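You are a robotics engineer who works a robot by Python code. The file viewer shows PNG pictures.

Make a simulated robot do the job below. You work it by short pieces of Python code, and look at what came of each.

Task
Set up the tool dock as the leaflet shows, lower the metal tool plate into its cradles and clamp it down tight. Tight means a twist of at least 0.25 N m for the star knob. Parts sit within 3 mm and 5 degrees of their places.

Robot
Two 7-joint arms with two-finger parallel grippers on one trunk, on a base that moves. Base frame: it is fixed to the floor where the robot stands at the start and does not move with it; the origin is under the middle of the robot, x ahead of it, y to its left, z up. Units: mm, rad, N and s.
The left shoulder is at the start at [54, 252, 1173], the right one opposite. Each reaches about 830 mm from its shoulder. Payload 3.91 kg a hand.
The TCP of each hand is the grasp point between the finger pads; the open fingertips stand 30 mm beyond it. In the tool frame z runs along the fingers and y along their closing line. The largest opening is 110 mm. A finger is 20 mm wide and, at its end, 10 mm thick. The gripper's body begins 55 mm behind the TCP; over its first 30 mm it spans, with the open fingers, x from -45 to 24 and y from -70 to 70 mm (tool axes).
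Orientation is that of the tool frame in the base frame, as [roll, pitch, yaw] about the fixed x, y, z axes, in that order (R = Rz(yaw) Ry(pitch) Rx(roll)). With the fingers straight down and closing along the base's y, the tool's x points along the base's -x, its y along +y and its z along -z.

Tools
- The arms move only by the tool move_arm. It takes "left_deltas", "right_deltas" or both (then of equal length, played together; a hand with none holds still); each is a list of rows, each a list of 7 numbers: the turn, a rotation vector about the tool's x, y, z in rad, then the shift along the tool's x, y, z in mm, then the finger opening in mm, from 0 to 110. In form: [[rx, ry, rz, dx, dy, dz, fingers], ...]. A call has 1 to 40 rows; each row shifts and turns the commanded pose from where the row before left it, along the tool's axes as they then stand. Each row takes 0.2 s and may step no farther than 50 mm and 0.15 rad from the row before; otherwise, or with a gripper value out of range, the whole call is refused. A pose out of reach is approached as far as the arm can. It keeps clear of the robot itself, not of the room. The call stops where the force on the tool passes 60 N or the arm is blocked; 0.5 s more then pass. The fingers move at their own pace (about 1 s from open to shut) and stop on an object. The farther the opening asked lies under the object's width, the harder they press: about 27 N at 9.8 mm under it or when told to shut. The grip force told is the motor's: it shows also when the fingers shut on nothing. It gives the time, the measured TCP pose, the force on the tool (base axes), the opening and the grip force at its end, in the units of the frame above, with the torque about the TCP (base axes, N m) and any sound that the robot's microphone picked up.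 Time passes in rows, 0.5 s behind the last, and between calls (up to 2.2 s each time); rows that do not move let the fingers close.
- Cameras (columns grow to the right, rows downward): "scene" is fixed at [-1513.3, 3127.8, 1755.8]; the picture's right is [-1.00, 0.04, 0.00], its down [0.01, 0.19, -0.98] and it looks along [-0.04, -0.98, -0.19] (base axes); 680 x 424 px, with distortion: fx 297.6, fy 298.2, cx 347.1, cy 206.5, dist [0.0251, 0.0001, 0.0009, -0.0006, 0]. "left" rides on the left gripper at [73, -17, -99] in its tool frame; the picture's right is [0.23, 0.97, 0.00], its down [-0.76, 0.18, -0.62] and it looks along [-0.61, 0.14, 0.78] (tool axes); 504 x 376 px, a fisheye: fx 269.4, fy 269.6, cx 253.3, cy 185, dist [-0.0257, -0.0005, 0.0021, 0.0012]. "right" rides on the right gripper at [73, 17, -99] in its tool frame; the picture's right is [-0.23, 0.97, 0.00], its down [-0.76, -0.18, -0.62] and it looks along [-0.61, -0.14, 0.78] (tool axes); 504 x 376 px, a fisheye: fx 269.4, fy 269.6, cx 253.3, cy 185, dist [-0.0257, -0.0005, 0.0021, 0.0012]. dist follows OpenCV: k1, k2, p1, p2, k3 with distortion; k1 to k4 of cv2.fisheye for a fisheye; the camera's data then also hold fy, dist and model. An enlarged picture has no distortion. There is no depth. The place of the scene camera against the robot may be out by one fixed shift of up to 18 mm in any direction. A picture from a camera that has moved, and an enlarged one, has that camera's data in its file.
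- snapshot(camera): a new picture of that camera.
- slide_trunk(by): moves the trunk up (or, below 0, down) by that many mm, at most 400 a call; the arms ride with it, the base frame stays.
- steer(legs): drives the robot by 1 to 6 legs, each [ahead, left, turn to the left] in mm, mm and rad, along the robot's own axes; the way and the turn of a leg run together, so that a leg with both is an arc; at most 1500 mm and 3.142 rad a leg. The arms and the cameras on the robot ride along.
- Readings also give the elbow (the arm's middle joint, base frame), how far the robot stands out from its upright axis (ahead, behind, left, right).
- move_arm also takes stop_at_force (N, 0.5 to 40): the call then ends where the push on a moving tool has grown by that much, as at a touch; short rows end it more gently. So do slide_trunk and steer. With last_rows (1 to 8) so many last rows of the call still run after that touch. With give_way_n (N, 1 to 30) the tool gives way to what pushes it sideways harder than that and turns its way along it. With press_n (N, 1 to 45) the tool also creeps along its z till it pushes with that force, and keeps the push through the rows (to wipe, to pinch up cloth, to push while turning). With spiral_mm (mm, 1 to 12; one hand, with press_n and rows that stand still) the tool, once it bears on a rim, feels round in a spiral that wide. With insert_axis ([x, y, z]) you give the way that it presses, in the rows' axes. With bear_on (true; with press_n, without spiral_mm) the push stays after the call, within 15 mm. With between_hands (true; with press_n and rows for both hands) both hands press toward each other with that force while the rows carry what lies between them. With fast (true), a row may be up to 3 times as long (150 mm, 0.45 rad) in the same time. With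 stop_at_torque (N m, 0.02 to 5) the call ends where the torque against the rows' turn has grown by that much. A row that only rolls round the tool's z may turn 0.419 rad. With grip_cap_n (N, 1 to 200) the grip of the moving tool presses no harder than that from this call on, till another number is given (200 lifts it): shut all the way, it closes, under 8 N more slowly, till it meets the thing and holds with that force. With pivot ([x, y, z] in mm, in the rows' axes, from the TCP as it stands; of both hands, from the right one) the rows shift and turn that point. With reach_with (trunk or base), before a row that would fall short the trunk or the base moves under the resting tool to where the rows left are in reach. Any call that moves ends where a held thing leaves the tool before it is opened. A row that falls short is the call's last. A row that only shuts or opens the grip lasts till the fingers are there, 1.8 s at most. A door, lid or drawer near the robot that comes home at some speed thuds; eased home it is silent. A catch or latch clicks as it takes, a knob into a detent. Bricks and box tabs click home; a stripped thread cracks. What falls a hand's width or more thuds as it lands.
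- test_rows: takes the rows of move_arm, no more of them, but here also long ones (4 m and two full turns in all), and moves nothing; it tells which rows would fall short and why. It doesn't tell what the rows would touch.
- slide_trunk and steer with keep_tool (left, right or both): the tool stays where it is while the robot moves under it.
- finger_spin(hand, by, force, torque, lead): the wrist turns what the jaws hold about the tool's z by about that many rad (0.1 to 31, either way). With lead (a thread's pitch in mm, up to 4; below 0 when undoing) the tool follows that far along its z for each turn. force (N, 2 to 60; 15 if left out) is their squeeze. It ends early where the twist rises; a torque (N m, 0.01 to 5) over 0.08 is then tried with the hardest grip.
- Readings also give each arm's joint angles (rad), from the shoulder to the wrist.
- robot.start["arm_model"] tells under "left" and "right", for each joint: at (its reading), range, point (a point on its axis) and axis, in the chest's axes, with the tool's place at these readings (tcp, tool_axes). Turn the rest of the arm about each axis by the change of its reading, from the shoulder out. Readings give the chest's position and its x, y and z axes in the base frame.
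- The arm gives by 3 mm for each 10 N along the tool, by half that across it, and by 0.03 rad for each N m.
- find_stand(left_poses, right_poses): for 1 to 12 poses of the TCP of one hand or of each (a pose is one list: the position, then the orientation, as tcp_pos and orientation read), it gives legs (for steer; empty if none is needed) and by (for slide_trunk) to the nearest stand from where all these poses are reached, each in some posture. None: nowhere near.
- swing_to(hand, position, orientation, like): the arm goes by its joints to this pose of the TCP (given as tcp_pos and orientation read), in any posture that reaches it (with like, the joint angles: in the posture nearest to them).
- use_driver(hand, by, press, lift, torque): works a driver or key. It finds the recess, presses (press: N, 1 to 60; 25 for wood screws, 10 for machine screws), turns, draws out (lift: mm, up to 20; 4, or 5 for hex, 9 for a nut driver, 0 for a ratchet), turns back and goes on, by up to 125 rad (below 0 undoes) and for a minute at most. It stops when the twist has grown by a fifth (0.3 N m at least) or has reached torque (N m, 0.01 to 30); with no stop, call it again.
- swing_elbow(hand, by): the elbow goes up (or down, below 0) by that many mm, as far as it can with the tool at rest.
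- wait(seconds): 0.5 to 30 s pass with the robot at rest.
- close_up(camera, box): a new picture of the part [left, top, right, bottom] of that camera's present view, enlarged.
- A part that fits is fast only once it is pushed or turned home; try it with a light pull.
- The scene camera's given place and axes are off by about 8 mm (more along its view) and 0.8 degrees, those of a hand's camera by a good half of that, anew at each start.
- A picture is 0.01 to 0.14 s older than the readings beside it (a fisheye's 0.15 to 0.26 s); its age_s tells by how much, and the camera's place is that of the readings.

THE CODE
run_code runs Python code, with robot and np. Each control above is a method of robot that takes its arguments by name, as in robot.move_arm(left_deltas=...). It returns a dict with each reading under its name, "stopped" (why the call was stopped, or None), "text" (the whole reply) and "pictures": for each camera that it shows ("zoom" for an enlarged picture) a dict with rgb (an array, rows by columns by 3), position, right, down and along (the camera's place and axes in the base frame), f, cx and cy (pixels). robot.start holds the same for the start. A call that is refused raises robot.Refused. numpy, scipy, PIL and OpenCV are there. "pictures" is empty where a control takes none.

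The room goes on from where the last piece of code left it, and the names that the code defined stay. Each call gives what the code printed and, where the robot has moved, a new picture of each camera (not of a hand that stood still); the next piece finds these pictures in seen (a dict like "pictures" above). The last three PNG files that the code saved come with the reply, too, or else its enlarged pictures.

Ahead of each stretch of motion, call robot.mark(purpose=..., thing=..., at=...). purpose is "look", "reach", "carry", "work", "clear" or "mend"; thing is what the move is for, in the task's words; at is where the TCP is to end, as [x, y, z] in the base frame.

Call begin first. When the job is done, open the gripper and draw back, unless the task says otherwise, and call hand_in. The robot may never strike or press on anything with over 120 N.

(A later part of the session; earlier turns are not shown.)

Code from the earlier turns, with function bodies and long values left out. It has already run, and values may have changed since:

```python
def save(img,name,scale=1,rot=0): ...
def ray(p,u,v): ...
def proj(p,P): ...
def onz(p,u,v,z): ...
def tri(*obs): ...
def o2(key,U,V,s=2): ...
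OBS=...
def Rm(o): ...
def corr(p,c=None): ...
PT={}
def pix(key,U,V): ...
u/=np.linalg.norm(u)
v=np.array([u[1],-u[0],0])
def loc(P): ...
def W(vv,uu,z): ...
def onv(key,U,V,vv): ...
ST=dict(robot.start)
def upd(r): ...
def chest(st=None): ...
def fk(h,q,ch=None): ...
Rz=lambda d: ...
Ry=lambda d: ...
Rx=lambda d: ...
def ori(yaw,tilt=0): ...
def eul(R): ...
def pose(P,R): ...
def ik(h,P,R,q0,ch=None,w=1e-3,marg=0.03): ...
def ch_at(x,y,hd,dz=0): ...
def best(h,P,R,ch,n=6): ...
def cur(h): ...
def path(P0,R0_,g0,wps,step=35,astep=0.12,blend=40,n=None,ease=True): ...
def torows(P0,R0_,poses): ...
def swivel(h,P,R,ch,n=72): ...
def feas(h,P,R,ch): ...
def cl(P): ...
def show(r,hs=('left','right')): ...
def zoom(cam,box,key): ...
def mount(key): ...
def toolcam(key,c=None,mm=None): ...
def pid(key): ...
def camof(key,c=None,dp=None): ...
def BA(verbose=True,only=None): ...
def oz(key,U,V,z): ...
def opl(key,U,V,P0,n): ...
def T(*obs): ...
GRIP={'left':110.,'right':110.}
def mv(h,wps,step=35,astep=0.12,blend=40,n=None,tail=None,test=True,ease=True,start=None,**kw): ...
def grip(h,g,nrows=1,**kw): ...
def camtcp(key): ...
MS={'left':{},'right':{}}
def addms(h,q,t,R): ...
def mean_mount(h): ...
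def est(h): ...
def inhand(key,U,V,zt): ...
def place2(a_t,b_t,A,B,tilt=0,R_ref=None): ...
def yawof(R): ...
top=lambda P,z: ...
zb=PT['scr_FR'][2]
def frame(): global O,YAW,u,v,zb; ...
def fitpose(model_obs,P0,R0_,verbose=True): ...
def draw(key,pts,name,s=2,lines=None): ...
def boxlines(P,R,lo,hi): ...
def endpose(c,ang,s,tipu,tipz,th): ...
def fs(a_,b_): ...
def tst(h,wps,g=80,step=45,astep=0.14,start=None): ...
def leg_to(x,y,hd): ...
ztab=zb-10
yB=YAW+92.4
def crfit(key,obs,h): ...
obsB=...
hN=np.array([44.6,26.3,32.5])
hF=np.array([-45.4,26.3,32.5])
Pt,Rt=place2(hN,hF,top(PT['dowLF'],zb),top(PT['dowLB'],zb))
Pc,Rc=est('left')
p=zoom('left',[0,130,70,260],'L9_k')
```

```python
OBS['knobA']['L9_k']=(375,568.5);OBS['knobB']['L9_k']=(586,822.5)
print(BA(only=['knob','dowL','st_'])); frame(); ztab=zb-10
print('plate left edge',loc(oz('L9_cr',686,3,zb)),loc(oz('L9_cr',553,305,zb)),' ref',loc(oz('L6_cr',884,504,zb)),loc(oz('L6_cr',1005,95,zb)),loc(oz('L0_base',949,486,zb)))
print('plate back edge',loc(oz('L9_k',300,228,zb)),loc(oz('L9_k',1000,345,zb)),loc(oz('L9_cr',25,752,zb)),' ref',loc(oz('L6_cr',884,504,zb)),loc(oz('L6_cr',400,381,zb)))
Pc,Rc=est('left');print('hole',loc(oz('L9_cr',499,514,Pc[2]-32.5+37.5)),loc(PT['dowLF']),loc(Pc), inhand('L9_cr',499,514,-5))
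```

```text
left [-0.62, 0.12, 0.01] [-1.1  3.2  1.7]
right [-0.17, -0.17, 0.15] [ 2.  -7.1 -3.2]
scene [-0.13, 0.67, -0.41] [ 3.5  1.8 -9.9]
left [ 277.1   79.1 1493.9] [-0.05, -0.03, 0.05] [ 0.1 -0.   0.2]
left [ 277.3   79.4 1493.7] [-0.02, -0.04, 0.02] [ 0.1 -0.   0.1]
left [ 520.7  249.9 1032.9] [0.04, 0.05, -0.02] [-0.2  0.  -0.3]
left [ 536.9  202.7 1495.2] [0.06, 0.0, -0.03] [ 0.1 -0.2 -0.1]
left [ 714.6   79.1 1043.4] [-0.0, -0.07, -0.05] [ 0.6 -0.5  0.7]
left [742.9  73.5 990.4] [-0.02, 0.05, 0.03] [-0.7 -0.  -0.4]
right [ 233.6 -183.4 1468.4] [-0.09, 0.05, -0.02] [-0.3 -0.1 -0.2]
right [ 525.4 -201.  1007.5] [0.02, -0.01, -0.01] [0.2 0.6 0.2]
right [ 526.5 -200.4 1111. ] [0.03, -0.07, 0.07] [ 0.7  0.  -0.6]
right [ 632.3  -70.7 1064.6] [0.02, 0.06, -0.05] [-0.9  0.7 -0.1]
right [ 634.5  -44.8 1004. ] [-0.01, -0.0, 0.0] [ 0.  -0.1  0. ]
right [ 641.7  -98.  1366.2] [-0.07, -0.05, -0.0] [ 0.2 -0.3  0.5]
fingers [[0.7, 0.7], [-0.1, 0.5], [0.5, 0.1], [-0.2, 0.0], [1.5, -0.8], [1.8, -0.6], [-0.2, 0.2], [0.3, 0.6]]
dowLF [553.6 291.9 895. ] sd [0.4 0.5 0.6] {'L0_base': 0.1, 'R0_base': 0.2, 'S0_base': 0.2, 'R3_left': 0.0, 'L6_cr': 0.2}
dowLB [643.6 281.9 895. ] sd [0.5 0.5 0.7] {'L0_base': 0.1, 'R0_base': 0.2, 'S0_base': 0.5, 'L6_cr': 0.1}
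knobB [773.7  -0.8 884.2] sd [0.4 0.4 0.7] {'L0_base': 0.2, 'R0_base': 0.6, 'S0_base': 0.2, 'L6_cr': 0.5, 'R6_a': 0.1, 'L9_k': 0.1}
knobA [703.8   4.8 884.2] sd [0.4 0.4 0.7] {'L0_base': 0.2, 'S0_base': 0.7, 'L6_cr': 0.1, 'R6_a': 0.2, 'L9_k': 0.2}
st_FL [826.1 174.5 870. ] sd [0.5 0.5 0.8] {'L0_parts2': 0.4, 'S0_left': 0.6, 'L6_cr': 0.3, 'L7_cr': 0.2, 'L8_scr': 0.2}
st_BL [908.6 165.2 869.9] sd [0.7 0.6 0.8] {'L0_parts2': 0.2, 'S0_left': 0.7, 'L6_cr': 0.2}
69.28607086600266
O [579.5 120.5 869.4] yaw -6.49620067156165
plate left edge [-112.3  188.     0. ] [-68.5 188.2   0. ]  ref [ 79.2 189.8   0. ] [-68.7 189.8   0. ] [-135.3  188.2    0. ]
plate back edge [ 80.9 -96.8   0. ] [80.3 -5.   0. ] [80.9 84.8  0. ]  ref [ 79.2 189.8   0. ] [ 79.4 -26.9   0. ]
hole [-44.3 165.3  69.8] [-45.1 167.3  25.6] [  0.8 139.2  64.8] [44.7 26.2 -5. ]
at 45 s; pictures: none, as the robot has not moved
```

```python
Pn=Pc-0.3*v+1.5*u
r=mv('left',[(Pn-[0,0,4],Rt),(top(Pn,zb+31),Rt)],step=5,blend=2,stop_at_force=9)
Pc,Rc=est('left'); print(loc(Pc))
```

```text
t=47.4 stopped=stopped in row 9 (left hand): the force on the tool changed by as much as was asked; the commanded pose now lies on the row's line, as far along as the tool got
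 left tcp [594.5, 262.1, 903.4] rpy0 [-0.1, -0.1, -6.6] F [0.1, -0.4, -4.1] T [0.0, 0.01, 0.0] gap 72.6 grip 26.8
   q [2.32, 0.567, -2.22, 2.351, -1.688, 1.044, -1.421] elbow [634.7, 525.8, 1251.3]
 left joints allow a turn about the tool's z of: [1.571, -4.363]
 robot x, y, heading: [255.1, 157.5, -0.115]
 chest position: [288.6, 151.8, 1177.8]
 chest axes: [[0.9118, -0.1047, -0.3971], [0.1141, 0.9935, 0.0], [0.3945, -0.0453, 0.9178]]
 stops so far: 1
 stopped in row 9 (left hand): the force on the tool changed by as much as was asked; the commanded pose now lies on the row's line, as far along as the tool got
[ -0.4 141.2  35.6]
at 47 s; pictures: scene, left
```

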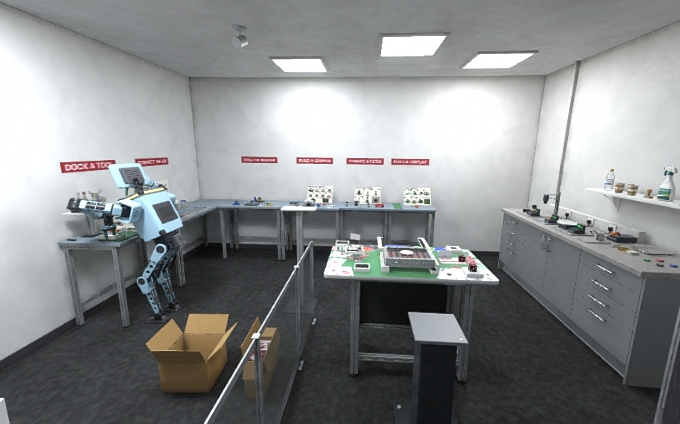

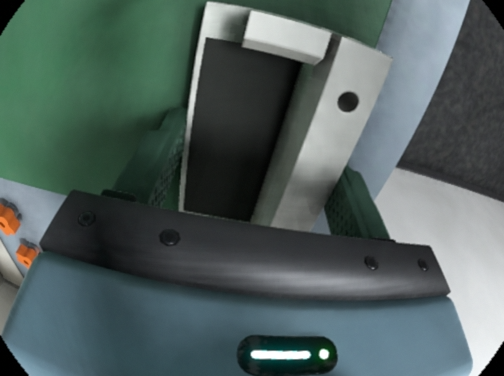

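```python
p=zoom('scene',[92,224,122,244],'S10'); save(p,'b.png',2)
zl=PT['tp_scrFL'][2]
for uv in[(112,450),(450,510),(806,573)]: print('lower edge',loc(oz('L6_tool',*uv,zl)))
for uv in[(12,608),(380,664),(710,721)]: print('upper edge',loc(oz('L6_tool',*uv,PT['tp_upFL'][2])))
print([ (k,loc(PT[k])) for k in('tp_scrFL','tp_upFL','tp_blkFL','tp_blkFLb')])
print('blk inner',loc(oz('L6_tool',715,752,PT['tp_blkFL'][2])))
for n,(U,V),vv in [('redL top',(440,117),261),('angR tip',(983,24),262),('angR elbow',(989,68),262),('up FR',(1063,242),236),('blkR FR',(1105,214),242),('blkR FRb',(1122,326),242),('blkR lip',(1121,250),240),('low FR',(1183,370),220)]:
    print(n,onv('S0_tool',U,V,vv))
```

```text
lower edge [219.4 -49.9 288.9]
lower edge [219.3  49.9 288.9]
lower edge [219.2 163.  288.9]
upper edge [232.9 -57.  347. ]
upper edge [231.7  40.8 347. ]
upper edge [233.2 135.4 347. ]
[('tp_scrFL', array([233.5, 152. , 288.9])), ('tp_upFL', array([241.7, 128.9, 347. ])), ('tp_blkFL', array([244.1, 172.4, 347.8])), ('tp_blkFLb', array([243.7, 172.1, 311.2]))]
blk inner [244.9 139.5 347.8]
redL top [ 261.   123.6 1300.5]
angR tip [ 262.  -112.  1302.2]
angR elbow [ 262.  -111.7 1284.4]
up FR [ 236.  -105.6 1215.1]
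blkR FR [ 242.  -133.5 1221.7]
blkR FRb [ 242.  -133.6 1175.5]
blkR lip [ 240.  -136.3 1206.5]
low FR [ 220.  -135.2 1157.4]
at 47 s; pictures: b.png
```

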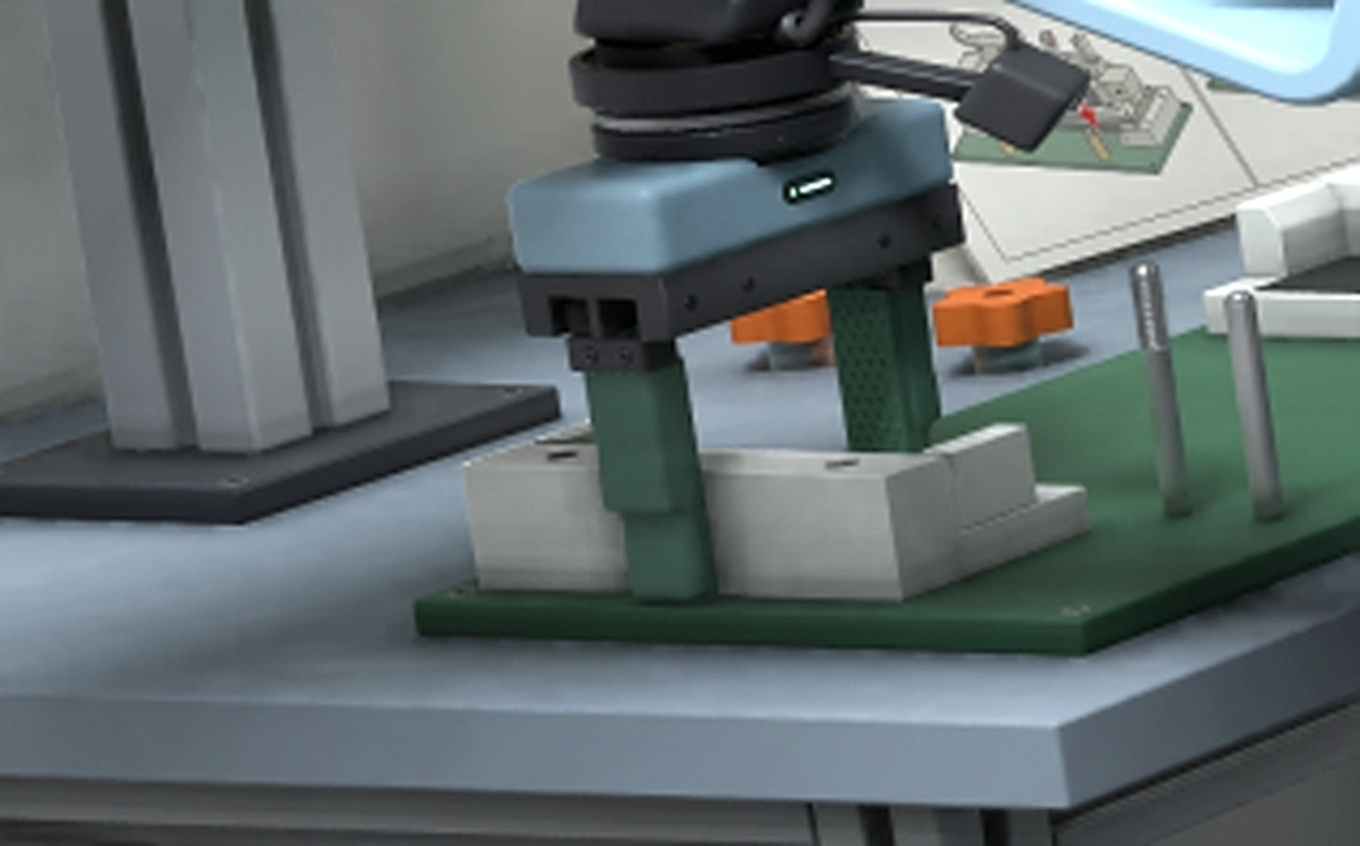

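```python
Pc,Rc=est('left')
for yy in(-4,-17,-30):
    X=opl('S10',1035,152,Pc+Rc@[0,yy,0],Rc[:,1]); print('camera low corner',Rc.T@(X-Pc))
def tryrows(**kw):
    t=robot.test_rows(**kw)['text']
    if 'every row is in reach' not in t or 'fall short' in t: print('NOT RUN:',t); return False
    return True
def run2(pl,pr,SL,SR,tail=None,test=True,**kw):
    rl=torows(*SL,pl); rr=torows(*SR,pr)
    if tail:
        rl+=[[0.]*6+[float(g)] for g in tail]; rr+=[[0.]*6+[float(g)] for g in tail]
    if test and not tryrows(left_deltas=rl,right_deltas=rr): return None
    r=robot.move_arm(left_deltas=rl,right_deltas=rr,**kw); GRIP['left']=rl[-1][6];GRIP['right']=rr[-1][6]
    return show(r)
def mv2(wl,wr,step=35,astep=0.12,blend=40,n=None,**kw):
    SL,SR=est('left'),est('right')
    wl=[(w[0],w[1],w[2] if len(w)>2 else GRIP['left']) for w in wl]; wr=[(w[0],w[1],w[2] if len(w)>2 else GRIP['right']) for w in wr]
    if n is None: n=max(len(path(*SL,GRIP['left'],wl,step,astep,blend)),len(path(*SR,GRIP['right'],wr,step,astep,blend)))
    return run2(path(*SL,GRIP['left'],wl,step,astep,blend,n),path(*SR,GRIP['right'],wr,step,astep,blend,n),SL,SR,**kw)
RED=(138,68,9);ANG=(137,64,15)
cS=W(269.3,16.5,PT['shelf_FL'][2])
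gL=endpose(cS,0,1,*RED); gR=endpose(cS,0,-1,*ANG); print(loc(gL[0]),loc(gR[0]))
hL=gL[0]-75*gL[1][:,2]; hR=gR[0]-75*gR[1][:,2]
robot.mark(purpose='clear',thing='left cradle',at=(Pc+[0,0,60]).tolist())
r=robot.move_arm(left_deltas=[[0,0,0,0,0,1.5,80],[0,0,0,0,0,0,88]]); GRIP['left']=88; upd(r)
robot.mark(purpose='reach',thing='tool plate',at=gL[0].tolist())
Pr,Rr=est('right')
r=mv2([(Pc+[0,0,70],Rc,88),(W(120,165,1280),ori(YAW+70,-6),88),(hL,gL[1],85)],[(W(150,-165,1285),gR[1],88),(hR,gR[1],88)],step=38,blend=70)
```

```text
camera low corner [ 94.3  -4.  -96.2]
camera low corner [ 82.7 -17.  -92.4]
camera low corner [ 71.2 -30.  -88.7]
[269.3 159.2 345.5] [ 269.3 -128.3  340.8]
t=52.3 stopped=None
 left tcp [866.7, 260.5, 1285.3] rpy0 [0.1, 9.0, 83.6] F [-0.1, 0.1, 0.8] T [0.01, 0.02, 0.02] gap 85.9 grip 0.0
   q [2.574, 0.223, -1.861, 0.656, -0.944, 1.876, -1.08] elbow [618.5, 412.7, 1349.4]
 right tcp [831.0, -56.1, 1282.4] rpy0 [0.1, 14.9, -96.6] F [0.1, -0.6, 0.8] T [-0.01, -0.01, -0.02] gap 88.2 grip 0.0
   q [2.442, 0.243, -1.468, 0.705, -1.189, 1.906, -0.953] elbow [564.1, -183.6, 1321.3]
 left joints allow a turn about the tool's z of: [1.92, -4.189]
 right joints allow a turn about the tool's z of: [4.014, -2.094]
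 robot x, y, heading: [255.1, 157.5, -0.115]
 chest position: [288.5, 151.8, 1179.3]
 chest axes: [[0.9123, -0.1048, -0.3958], [0.1141, 0.9935, -0.0001], [0.3932, -0.0451, 0.9183]]
 stops so far: 1
at 52 s; pictures: scene, right, left
```

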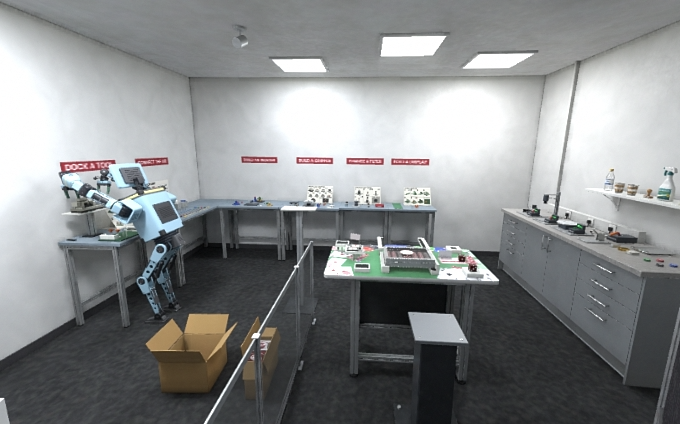

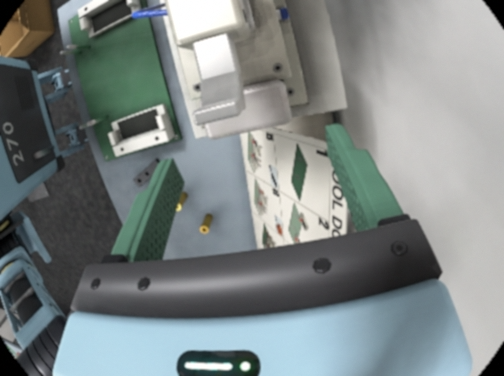

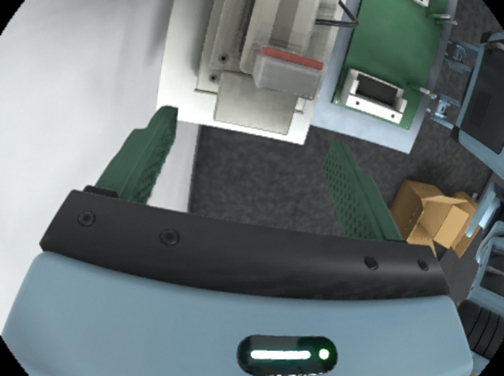

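```python
SL,SR=est('left'),est('right'); print(loc(SL[0]),loc(hL),loc(SR[0]),loc(hR))
p=zoom('left',[160,15,335,160],'L11'); save(p,'a.png',2)
p=zoom('right',[175,10,350,150],'R11'); save(p,'b.png',2)
p=zoom('scene',[55,165,125,220],'S11'); save(p,'c.png',2)
```

```text
[269.4 171.1 418.5] [269.3 170.9 419.6] [ 269.2 -147.1  411.7] [ 269.3 -147.7  413.3]
at 52 s; pictures: a.png, b.png, c.png
```

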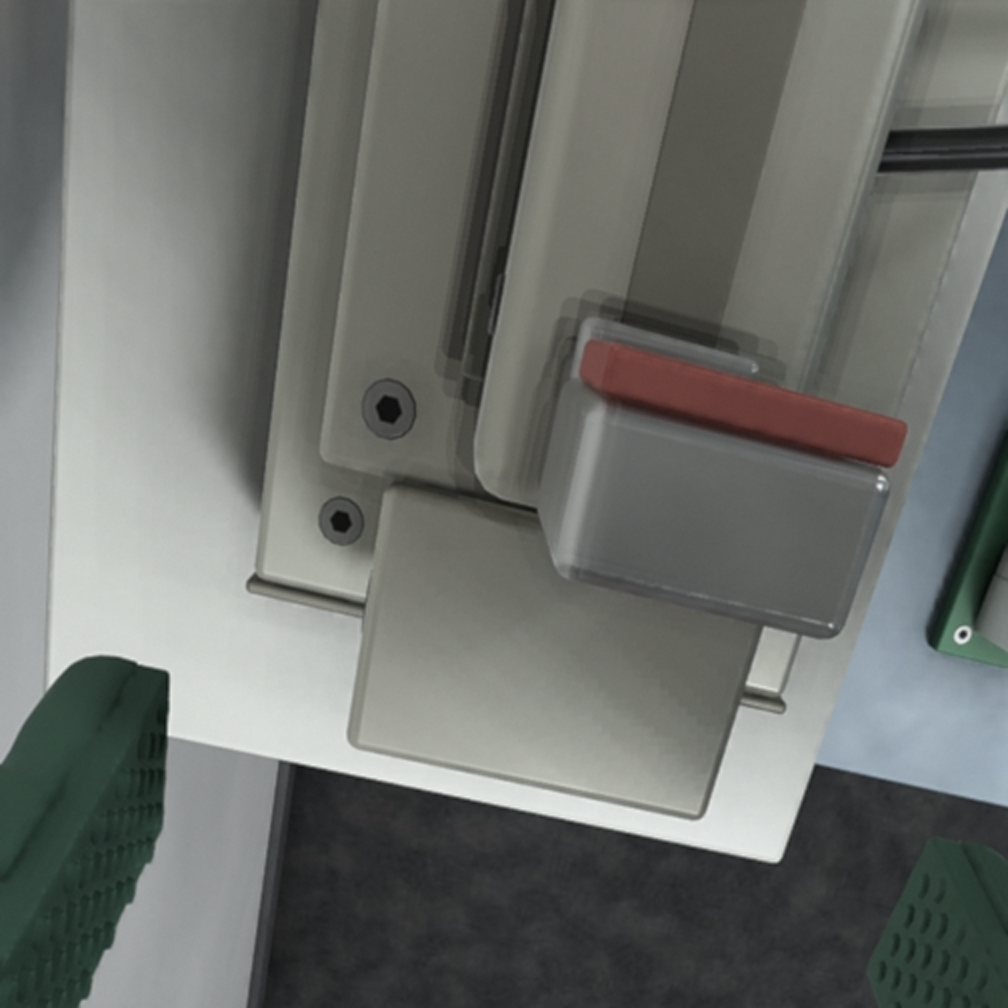

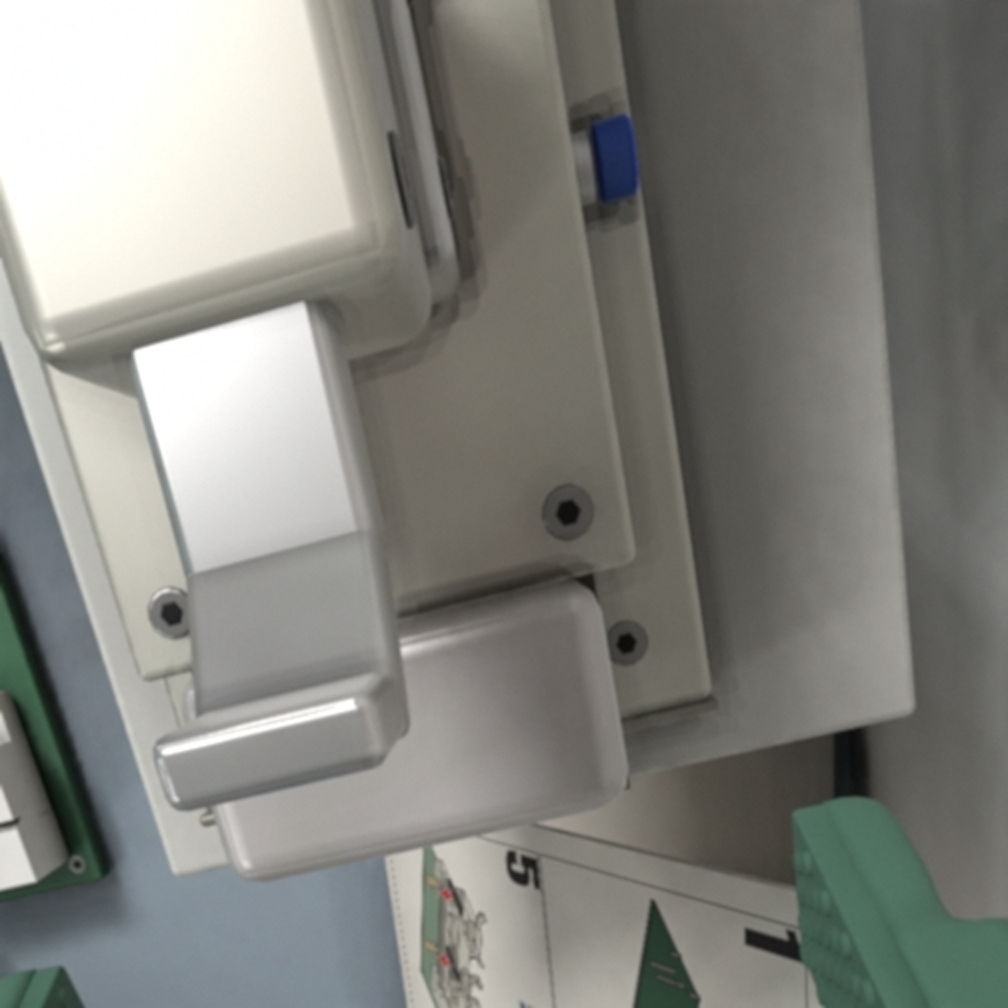

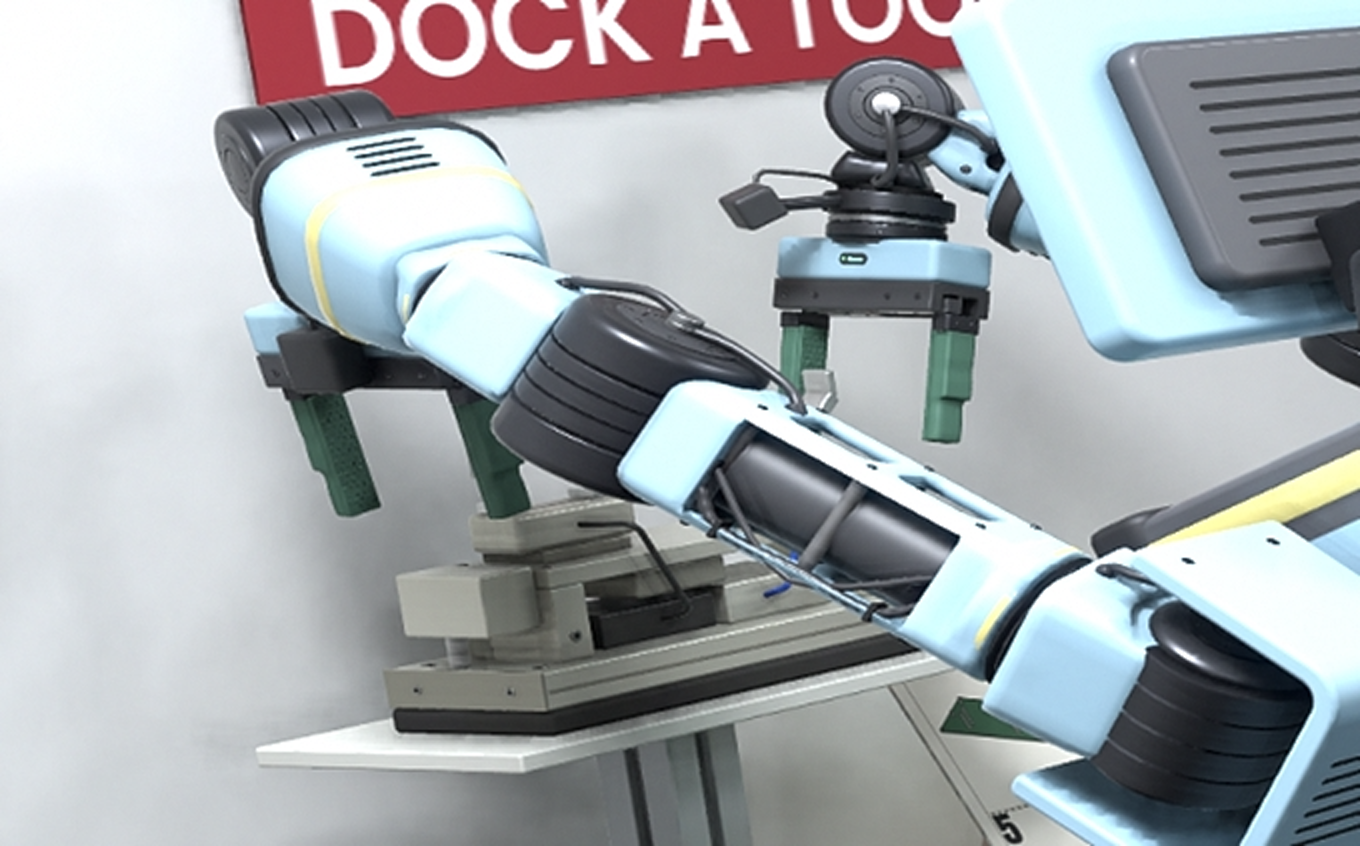

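```python
zu=PT['tp_upFL'][2]; zl=PT['tp_scrFL'][2]; zk=PT['tp_blkFL'][2]
for n,k,uv,z in[('upBL','L11',(389,409),zu),('lowBL','L11',(341,521),zl),('blk BL','L11',(348,745),zk-1),('blk FL','L11',(704,819),zk-1),('blk B in','L11',(386,488),zk),('end B','L11',(247,588),zl),('end F','L11',(785,711),zl),('shelfFL','L11',(781,864),PT['shelf_FL'][2]),('scrBL','L11',(962,634),zb),
 ('upBR','R11',(568,512),zu),('upFR','R11',(171,614),zu),('lowBR','R11',(627,642),zl),('blkR back','R11',(621,720),1219),('blkR front','R11',(222,835),1219),('blkR end','R11',(430,848),1219),('blkR in','R11',(500,600),1220),('end B','R11',(713,703),zl),('scrBR','R11',(78,863),zb),('arm tip F','R11',(178,808),1302),('arm tip B','R11',(385,762),1302)]:
    print(n,loc(oz(k,*uv,z)))
print(loc(PT['scr_BL']),loc(PT['scr_BR']),loc(PT['shelf_FL']))
```

```text
upBL [296.9 129.4 347. ]
lowBL [305.1 152.6 288.9]
blk BL [295.5 173.6 346.8]
blk FL [241.5 173.5 346.8]
blk B in [295.7 138.6 347.8]
end B [319.8 167.3 288.9]
end F [217.7 167.5 288.9]
shelfFL [194.9 211.2 247.9]
scrBL [ 71.3 182.5   0. ]
upBR [296.3 -93.9 347. ]
upFR [240.7 -94.  347. ]
lowBR [ 304.7 -116.7  288.9]
blkR back [ 298.5 -121.1  349.6]
blkR front [ 239.3 -124.4  349.6]
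blkR end [ 268.5 -132.7  349.6]
blkR in [ 285.4 -102.3  350.6]
end B [ 318.2 -130.5  288.9]
scrBR [  73.8 -179.4    0. ]
arm tip F [ 260.1 -108.1  432.6]
arm tip B [ 276.7 -108.2  432.6]
[ 71.2 181.4   0. ] [  71.1 -181.2    0. ] [196.  209.2 247.9]
at 52 s; pictures: none, as the robot has not moved
```

```python
cS=W(268.7,17.7,PT['shelf_FL'][2])
gL=endpose(cS,0,1,*RED); gR=endpose(cS,0,-1,*ANG)
r=mv2([(gL[0],gL[1],72)],[(gR[0],gR[1],76)],step=18)
SL,SR=est('left'),est('right'); print(loc(SL[0])-loc(gL[0]),loc(SR[0])-loc(gR[0]))
if not r['stopped'] and max(abs(np.array(r['left_ft_force'])).max(),abs(np.array(r['right_ft_force'])).max())<3:
    r=run2([(gL[0],gL[1],64)],[(gR[0],gR[1],68)],SL,SR,tail=[0])
SL,SR=est('left'),est('right'); print(loc(SL[0])-loc(gL[0]),loc(SR[0])-loc(gR[0]))
p=zoom('scene',[55,175,125,220],'S12'); save(p,'c.png',2)
```

```text
t=54.3 stopped=None
 left tcp [863.8, 250.0, 1214.7] rpy0 [-0.3, 8.9, 83.5] F [0.0, 0.7, 0.2] T [0.01, 0.0, 0.01] gap 71.6 grip 0.0
   q [2.527, 0.351, -1.894, 0.991, -0.953, 1.663, -0.949] elbow [621.5, 453.4, 1332.1]
 right tcp [833.5, -36.2, 1211.3] rpy0 [0.2, 15.4, -95.9] F [0.5, -0.3, -0.2] T [0.01, -0.02, -0.01] gap 76.5 grip 0.0
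   q [2.321, 0.335, -1.468, 0.974, -1.204, 1.752, -0.836] elbow [568.8, -217.1, 1283.4]
 left joints allow a turn about the tool's z of: [2.094, -4.189]
 right joints allow a turn about the tool's z of: [4.014, -2.094]
 robot x, y, heading: [255.2, 157.5, -0.115]
 chest position: [288.5, 151.6, 1179.5]
 chest axes: [[0.9125, -0.1048, -0.3955], [0.1141, 0.9935, 0.0], [0.3929, -0.0452, 0.9185]]
 stops so far: 1
[-0.3 -0.8 -1.6] [ 1.7 -0.7  1.4]
t=55.4 stopped=None
 left tcp [865.0, 250.2, 1215.0] rpy0 [0.2, 8.9, 83.6] F [-2.3, 1.8, -0.7] T [0.1, -0.06, 0.05] gap 53.9 grip 26.7
   q [2.524, 0.347, -1.89, 0.974, -0.951, 1.677, -0.958] elbow [626.7, 453.6, 1329.0]
 right tcp [831.9, -37.0, 1210.9] rpy0 [-0.0, 14.7, -96.5] F [1.2, -2.2, -0.6] T [-0.11, 0.0, -0.03] gap 59.7 grip 26.9
   q [2.321, 0.335, -1.471, 0.983, -1.206, 1.754, -0.822] elbow [568.8, -217.1, 1283.4]
 left joints allow a turn about the tool's z of: [2.094, -4.189]
 right joints allow a turn about the tool's z of: [4.014, -2.094]
 robot x, y, heading: [255.2, 157.5, -0.115]
 chest position: [288.3, 151.4, 1179.5]
 chest axes: [[0.9126, -0.1048, -0.3953], [0.1141, 0.9935, 0.0002], [0.3927, -0.0453, 0.9186]]
 stops so far: 1
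[-1.1  1.5  1. ] [ 0.1  0.5 -0.1]
at 55 s; pictures: scene, right, left, c.png
```

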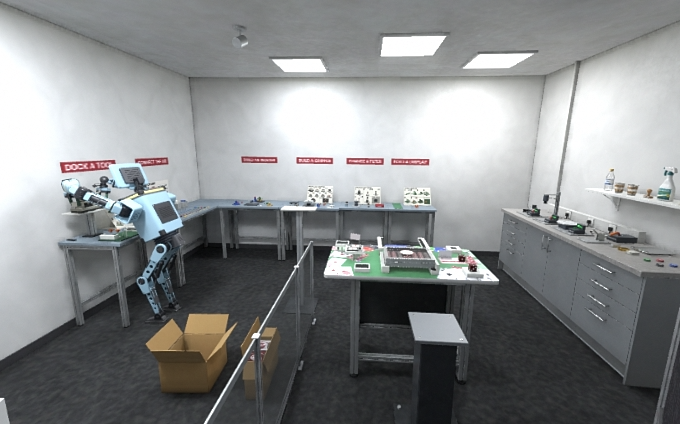

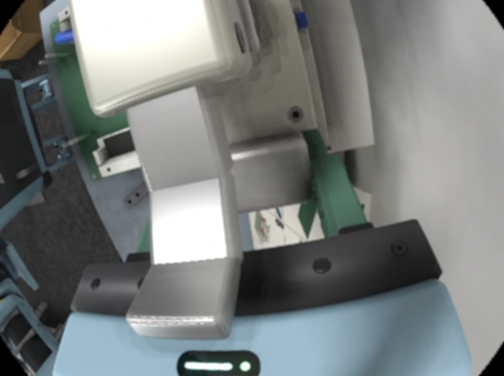

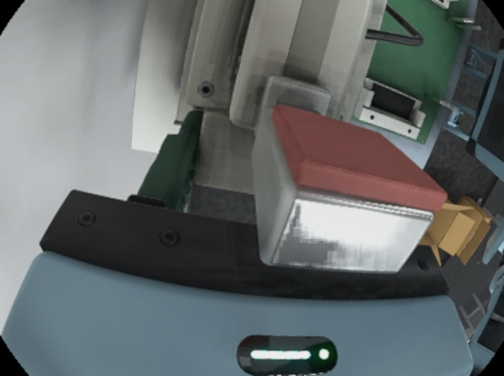

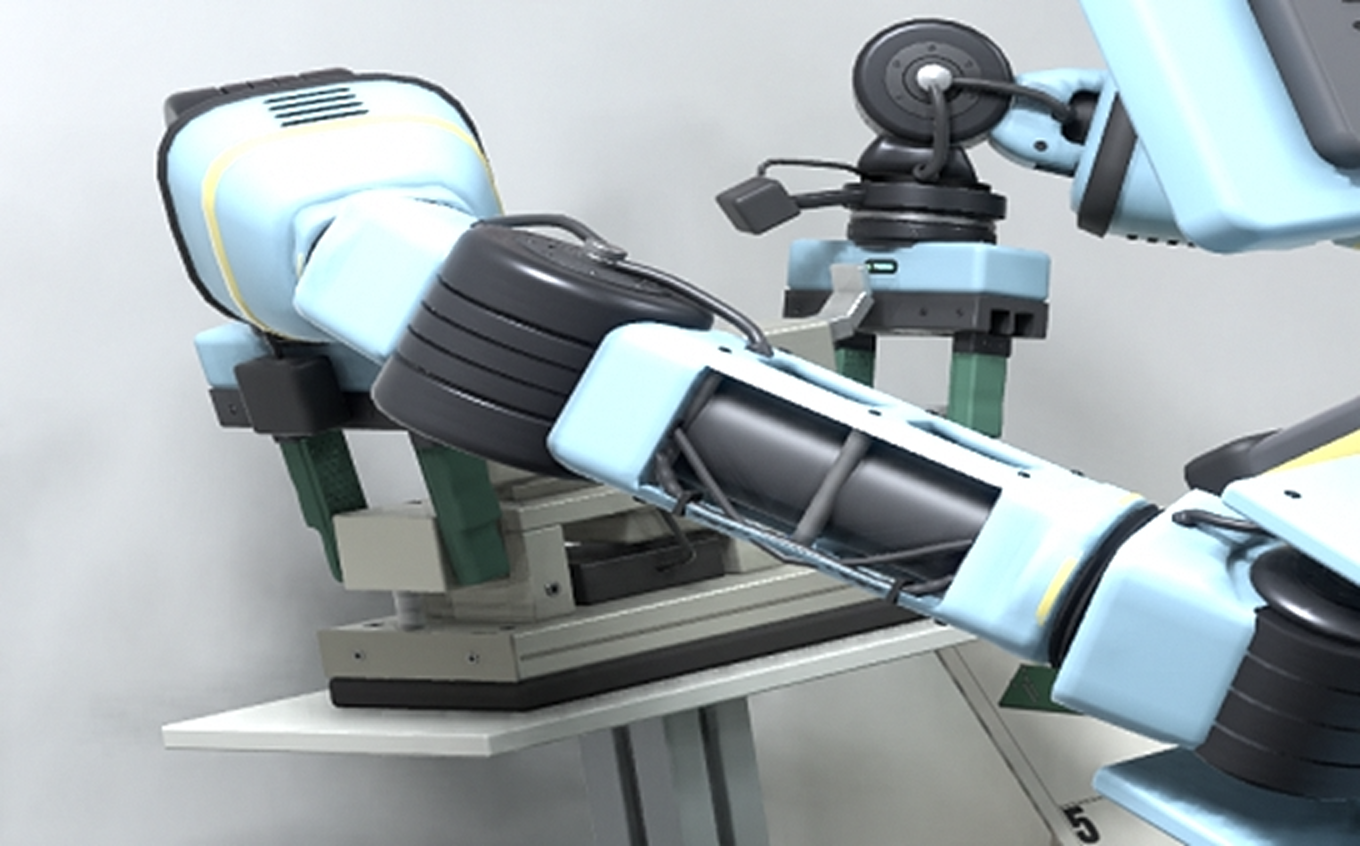

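```python
p=zoom('left',[180,65,240,125],'L12s'); a0=p['rgb']
p=zoom('right',[265,85,325,145],'R12s'); b0=p['rgb']
TOOL={'c':cS.copy(),'ang':0.,'L':(1,RED),'R':(-1,ANG)}
def toolposes(c,ang): return endpose(c,ang,TOOL['L'][0],*TOOL['L'][1]),endpose(c,ang,TOOL['R'][0],*TOOL['R'][1])
def carry(wps,step=25,astep=0.1,blend=30,dry=False,n=None,**kw):
    ps=path(TOOL['c'],Rz(TOOL['ang']),0,[(c,Rz(a_),0) for c,a_ in wps],step,astep,blend,n)
    pl,pr=[],[]
    for c,R,_ in ps:
        A,B=toolposes(c,np.degrees(np.arctan2(R[1,0],R[0,0]))); pl.append((*A,0)); pr.append((*B,0))
    SL,SR=toolposes(TOOL['c'],TOOL['ang'])
    if dry:
        return len(ps),robot.test_rows(left_deltas=torows(*SL,pl),right_deltas=torows(*SR,pr))['text']
    r=run2(pl,pr,SL,SR,**kw)
    if r is not None and not r['stopped']: TOOL['c'],TOOL['ang']=np.array(wps[-1][0],float),wps[-1][1]
    return r
robot.mark(purpose='carry',thing='tool plate',at=endpose(W(-25,0,zb),-90,1,*RED)[0].tolist())
r=carry([(cS+[0,0,22],0)],step=7)
def slip(name='a.png'):
    a1=zoom('left',[180,65,240,125],'Ls')['rgb']; b1=zoom('right',[265,85,325,145],'Rs')['rgb']
    save(np.vstack([np.hstack([a0,a1]),np.hstack([b0,b1])]),name)
slip()
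```

```text
t=57.7 stopped=None
 left tcp [863.6, 250.4, 1236.7] rpy0 [0.2, 8.8, 83.5] F [-0.8, 1.7, -16.2] T [0.1, -0.05, -0.13] gap 53.9 grip 26.8
   q [2.546, 0.319, -1.874, 0.908, -0.946, 1.733, -0.979] elbow [619.4, 446.6, 1337.6]
 right tcp [830.2, -35.4, 1233.9] rpy0 [-0.0, 14.6, -96.7] F [0.0, -1.1, -16.3] T [0.0, 0.03, 0.0] gap 59.7 grip 26.6
   q [2.36, 0.307, -1.459, 0.925, -1.197, 1.799, -0.834] elbow [569.6, -206.7, 1297.1]
 left joints allow a turn about the tool's z of: [2.094, -4.189]
 right joints allow a turn about the tool's z of: [4.014, -2.094]
 robot x, y, heading: [255.1, 157.5, -0.115]
 chest position: [290.9, 151.8, 1178.4]
 chest axes: [[0.9117, -0.1047, -0.3974], [0.1141, 0.9935, -0.0001], [0.3948, -0.0453, 0.9177]]
 stops so far: 1
at 58 s; pictures: scene, right, left, a.png
```

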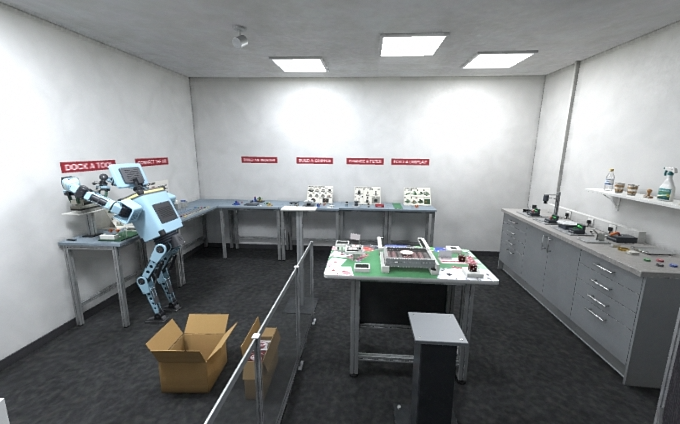

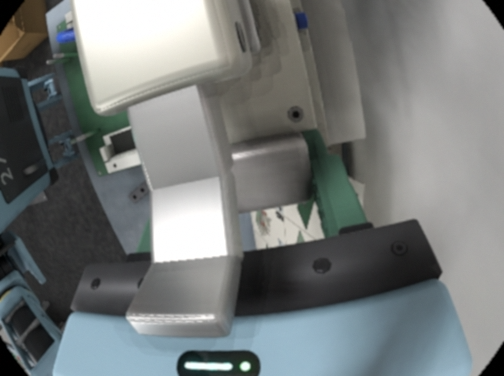

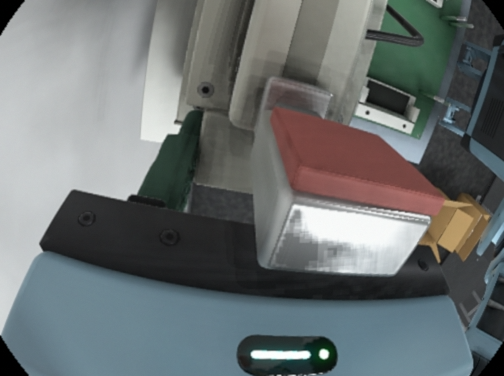

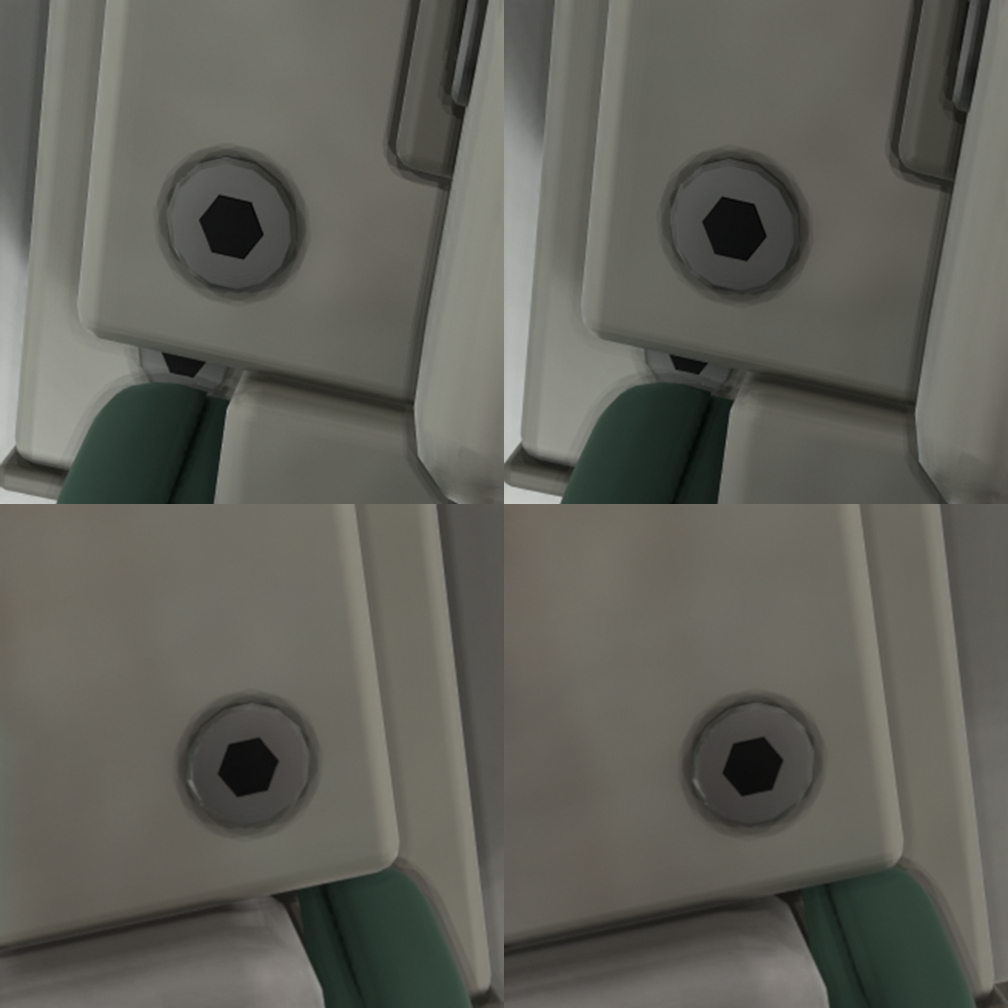

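```python
b_=loc([*ST['robot x, y, heading'][:2],0]); print(b_)
x0,y0,h0=ST['robot x, y, heading']
r=show(robot.steer(legs=[[-140.,0.,0.]]))
x1,y1,h1=ST['robot x, y, heading']
dh=np.degrees(h1-h0); TOOL['c']=Rz(dh)@(TOOL['c']-[x0,y0,0])+[x1,y1,0]; TOOL['ang']+=dh
SL,SR=est('left'),est('right'); A,B=toolposes(TOOL['c'],TOOL['ang']); print(loc(TOOL['c']),TOOL['ang'],loc(SL[0])-loc(A[0]),loc(SR[0])-loc(B[0]))
slip()
wp1=[(W(60,8,1120),-25),(W(-5,0,1020),-65),(W(-25,0,978),-90),(W(-25,0,zb+12),-90)]
print(carry(wp1,dry=True))
```

```text
[-326.5    0.  -869.4]
t=59.6 stopped=None
 left tcp [728.9, 266.5, 1237.5] rpy0 [0.3, 8.9, 83.5] F [-0.3, 0.1, -17.0] T [0.2, -0.11, -0.26] gap 53.9 grip 26.7
   q [2.545, 0.319, -1.874, 0.908, -0.946, 1.735, -0.979] elbow [486.2, 457.6, 1335.0]
 right tcp [694.8, -19.4, 1231.9] rpy0 [-0.1, 14.6, -96.8] F [1.9, -0.5, -16.3] T [0.0, 0.07, -0.06] gap 59.7 grip 26.3
   q [2.358, 0.309, -1.459, 0.927, -1.197, 1.799, -0.831] elbow [428.6, -191.0, 1292.1]
 robot x, y, heading: [112.0, 170.3, -0.114]
 chest position: [154.2, 167.0, 1178.1]
 chest axes: [[0.9114, -0.1047, -0.398], [0.1141, 0.9935, -0.0001], [0.3954, -0.0453, 0.9174]]
 stops so far: 1
[125.1  14.8 269.9] 0.05729577951308237 [ 5.9  5.  -1. ] [ 5.8  3.4 -0.8]
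(22, 'every row is in reach')
at 60 s; pictures: scene, right, left, a.png
```

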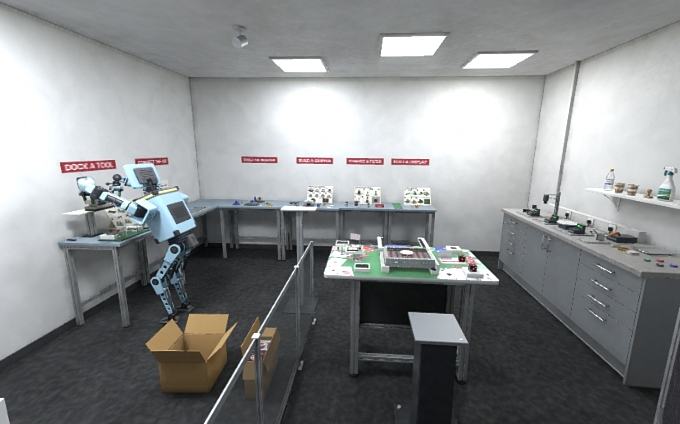

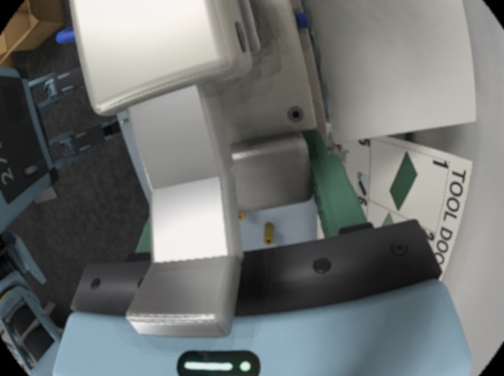

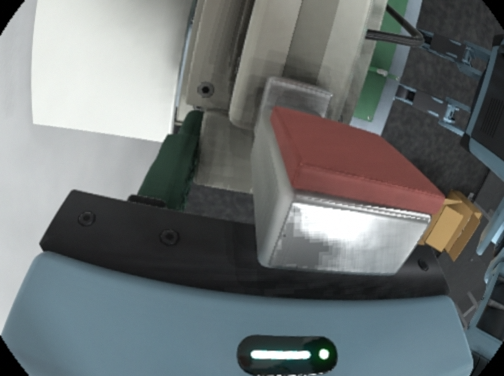

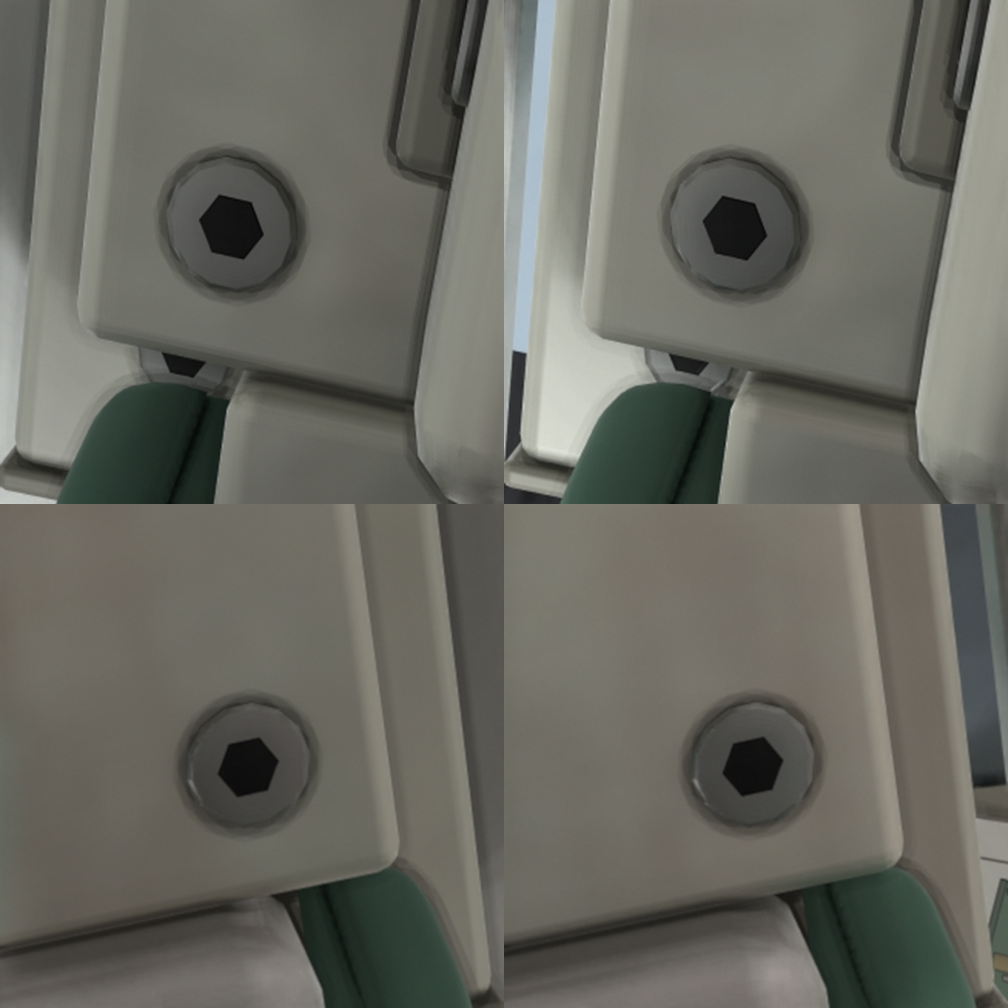

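```python
def resync(verbose=True):
    SL,SR=est('left'),est('right'); A,B=toolposes(TOOL['c'],TOOL['ang'])
    d1=(A[0]-B[0]);d2=(SL[0]-SR[0]); da=np.degrees(np.arctan2(d2[1],d2[0])-np.arctan2(d1[1],d1[0])); da=(da+180)%360-180
    off=((SL[0]-A[0])+(SR[0]-B[0]))/2
    if verbose: print('offset',off@v,off@u,off[2],'dang',round(da,2),'dz L-R',round((SL[0]-A[0])[2]-(SR[0]-B[0])[2],1),'c',loc(TOOL['c']+off))
    return off,da
off,da=resync(); TOOL['c']=TOOL['c']+off
r=carry(wp1,step=22,astep=0.09)
off,da=resync(); slip()
p=zoom('scene',[85,195,150,245],'S13'); save(p,'c.png',2)
```

```text
offset 5.851427578515629 4.193310039497836 -0.8883872304459146 dang -0.01 dz L-R -0.2 c [130.9  19.  269. ]
t=65.1 stopped=None
 left tcp [695.8, 108.0, 979.0] rpy0 [0.1, 9.6, -6.6] F [-1.7, 0.1, -16.9] T [-0.08, 0.02, -0.03] gap 53.9 grip 26.8
   q [2.075, -0.042, -1.82, 0.812, -1.203, 1.569, -2.32] elbow [520.6, 333.9, 1190.1]
 right tcp [408.5, 140.5, 977.2] rpy0 [0.0, 14.8, 173.5] F [2.0, 0.1, -16.0] T [0.1, 0.01, 0.18] gap 59.7 grip 27.1
   q [2.407, 0.068, -1.892, 2.297, -1.649, 1.227, 2.215] elbow [446.1, -116.6, 1300.9]
 left joints allow a turn about the tool's z of: [0.698, -5.411]
 right joints allow a turn about the tool's z of: [0.698, -5.236]
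 robot x, y, heading: [111.8, 170.3, -0.114]
 chest position: [151.9, 167.0, 1177.9]
 chest axes: [[0.9119, -0.1048, -0.3969], [0.1141, 0.9935, -0.0001], [0.3943, -0.0452, 0.9179]]
 stops so far: 1
offset -1.443768168493484 -0.7336556278997024 1.166036287837528 dang -0.06 dz L-R -2.4 c [-26.4  -0.7  13.2]
at 65 s; pictures: scene, right, left, a.png, c.png
```

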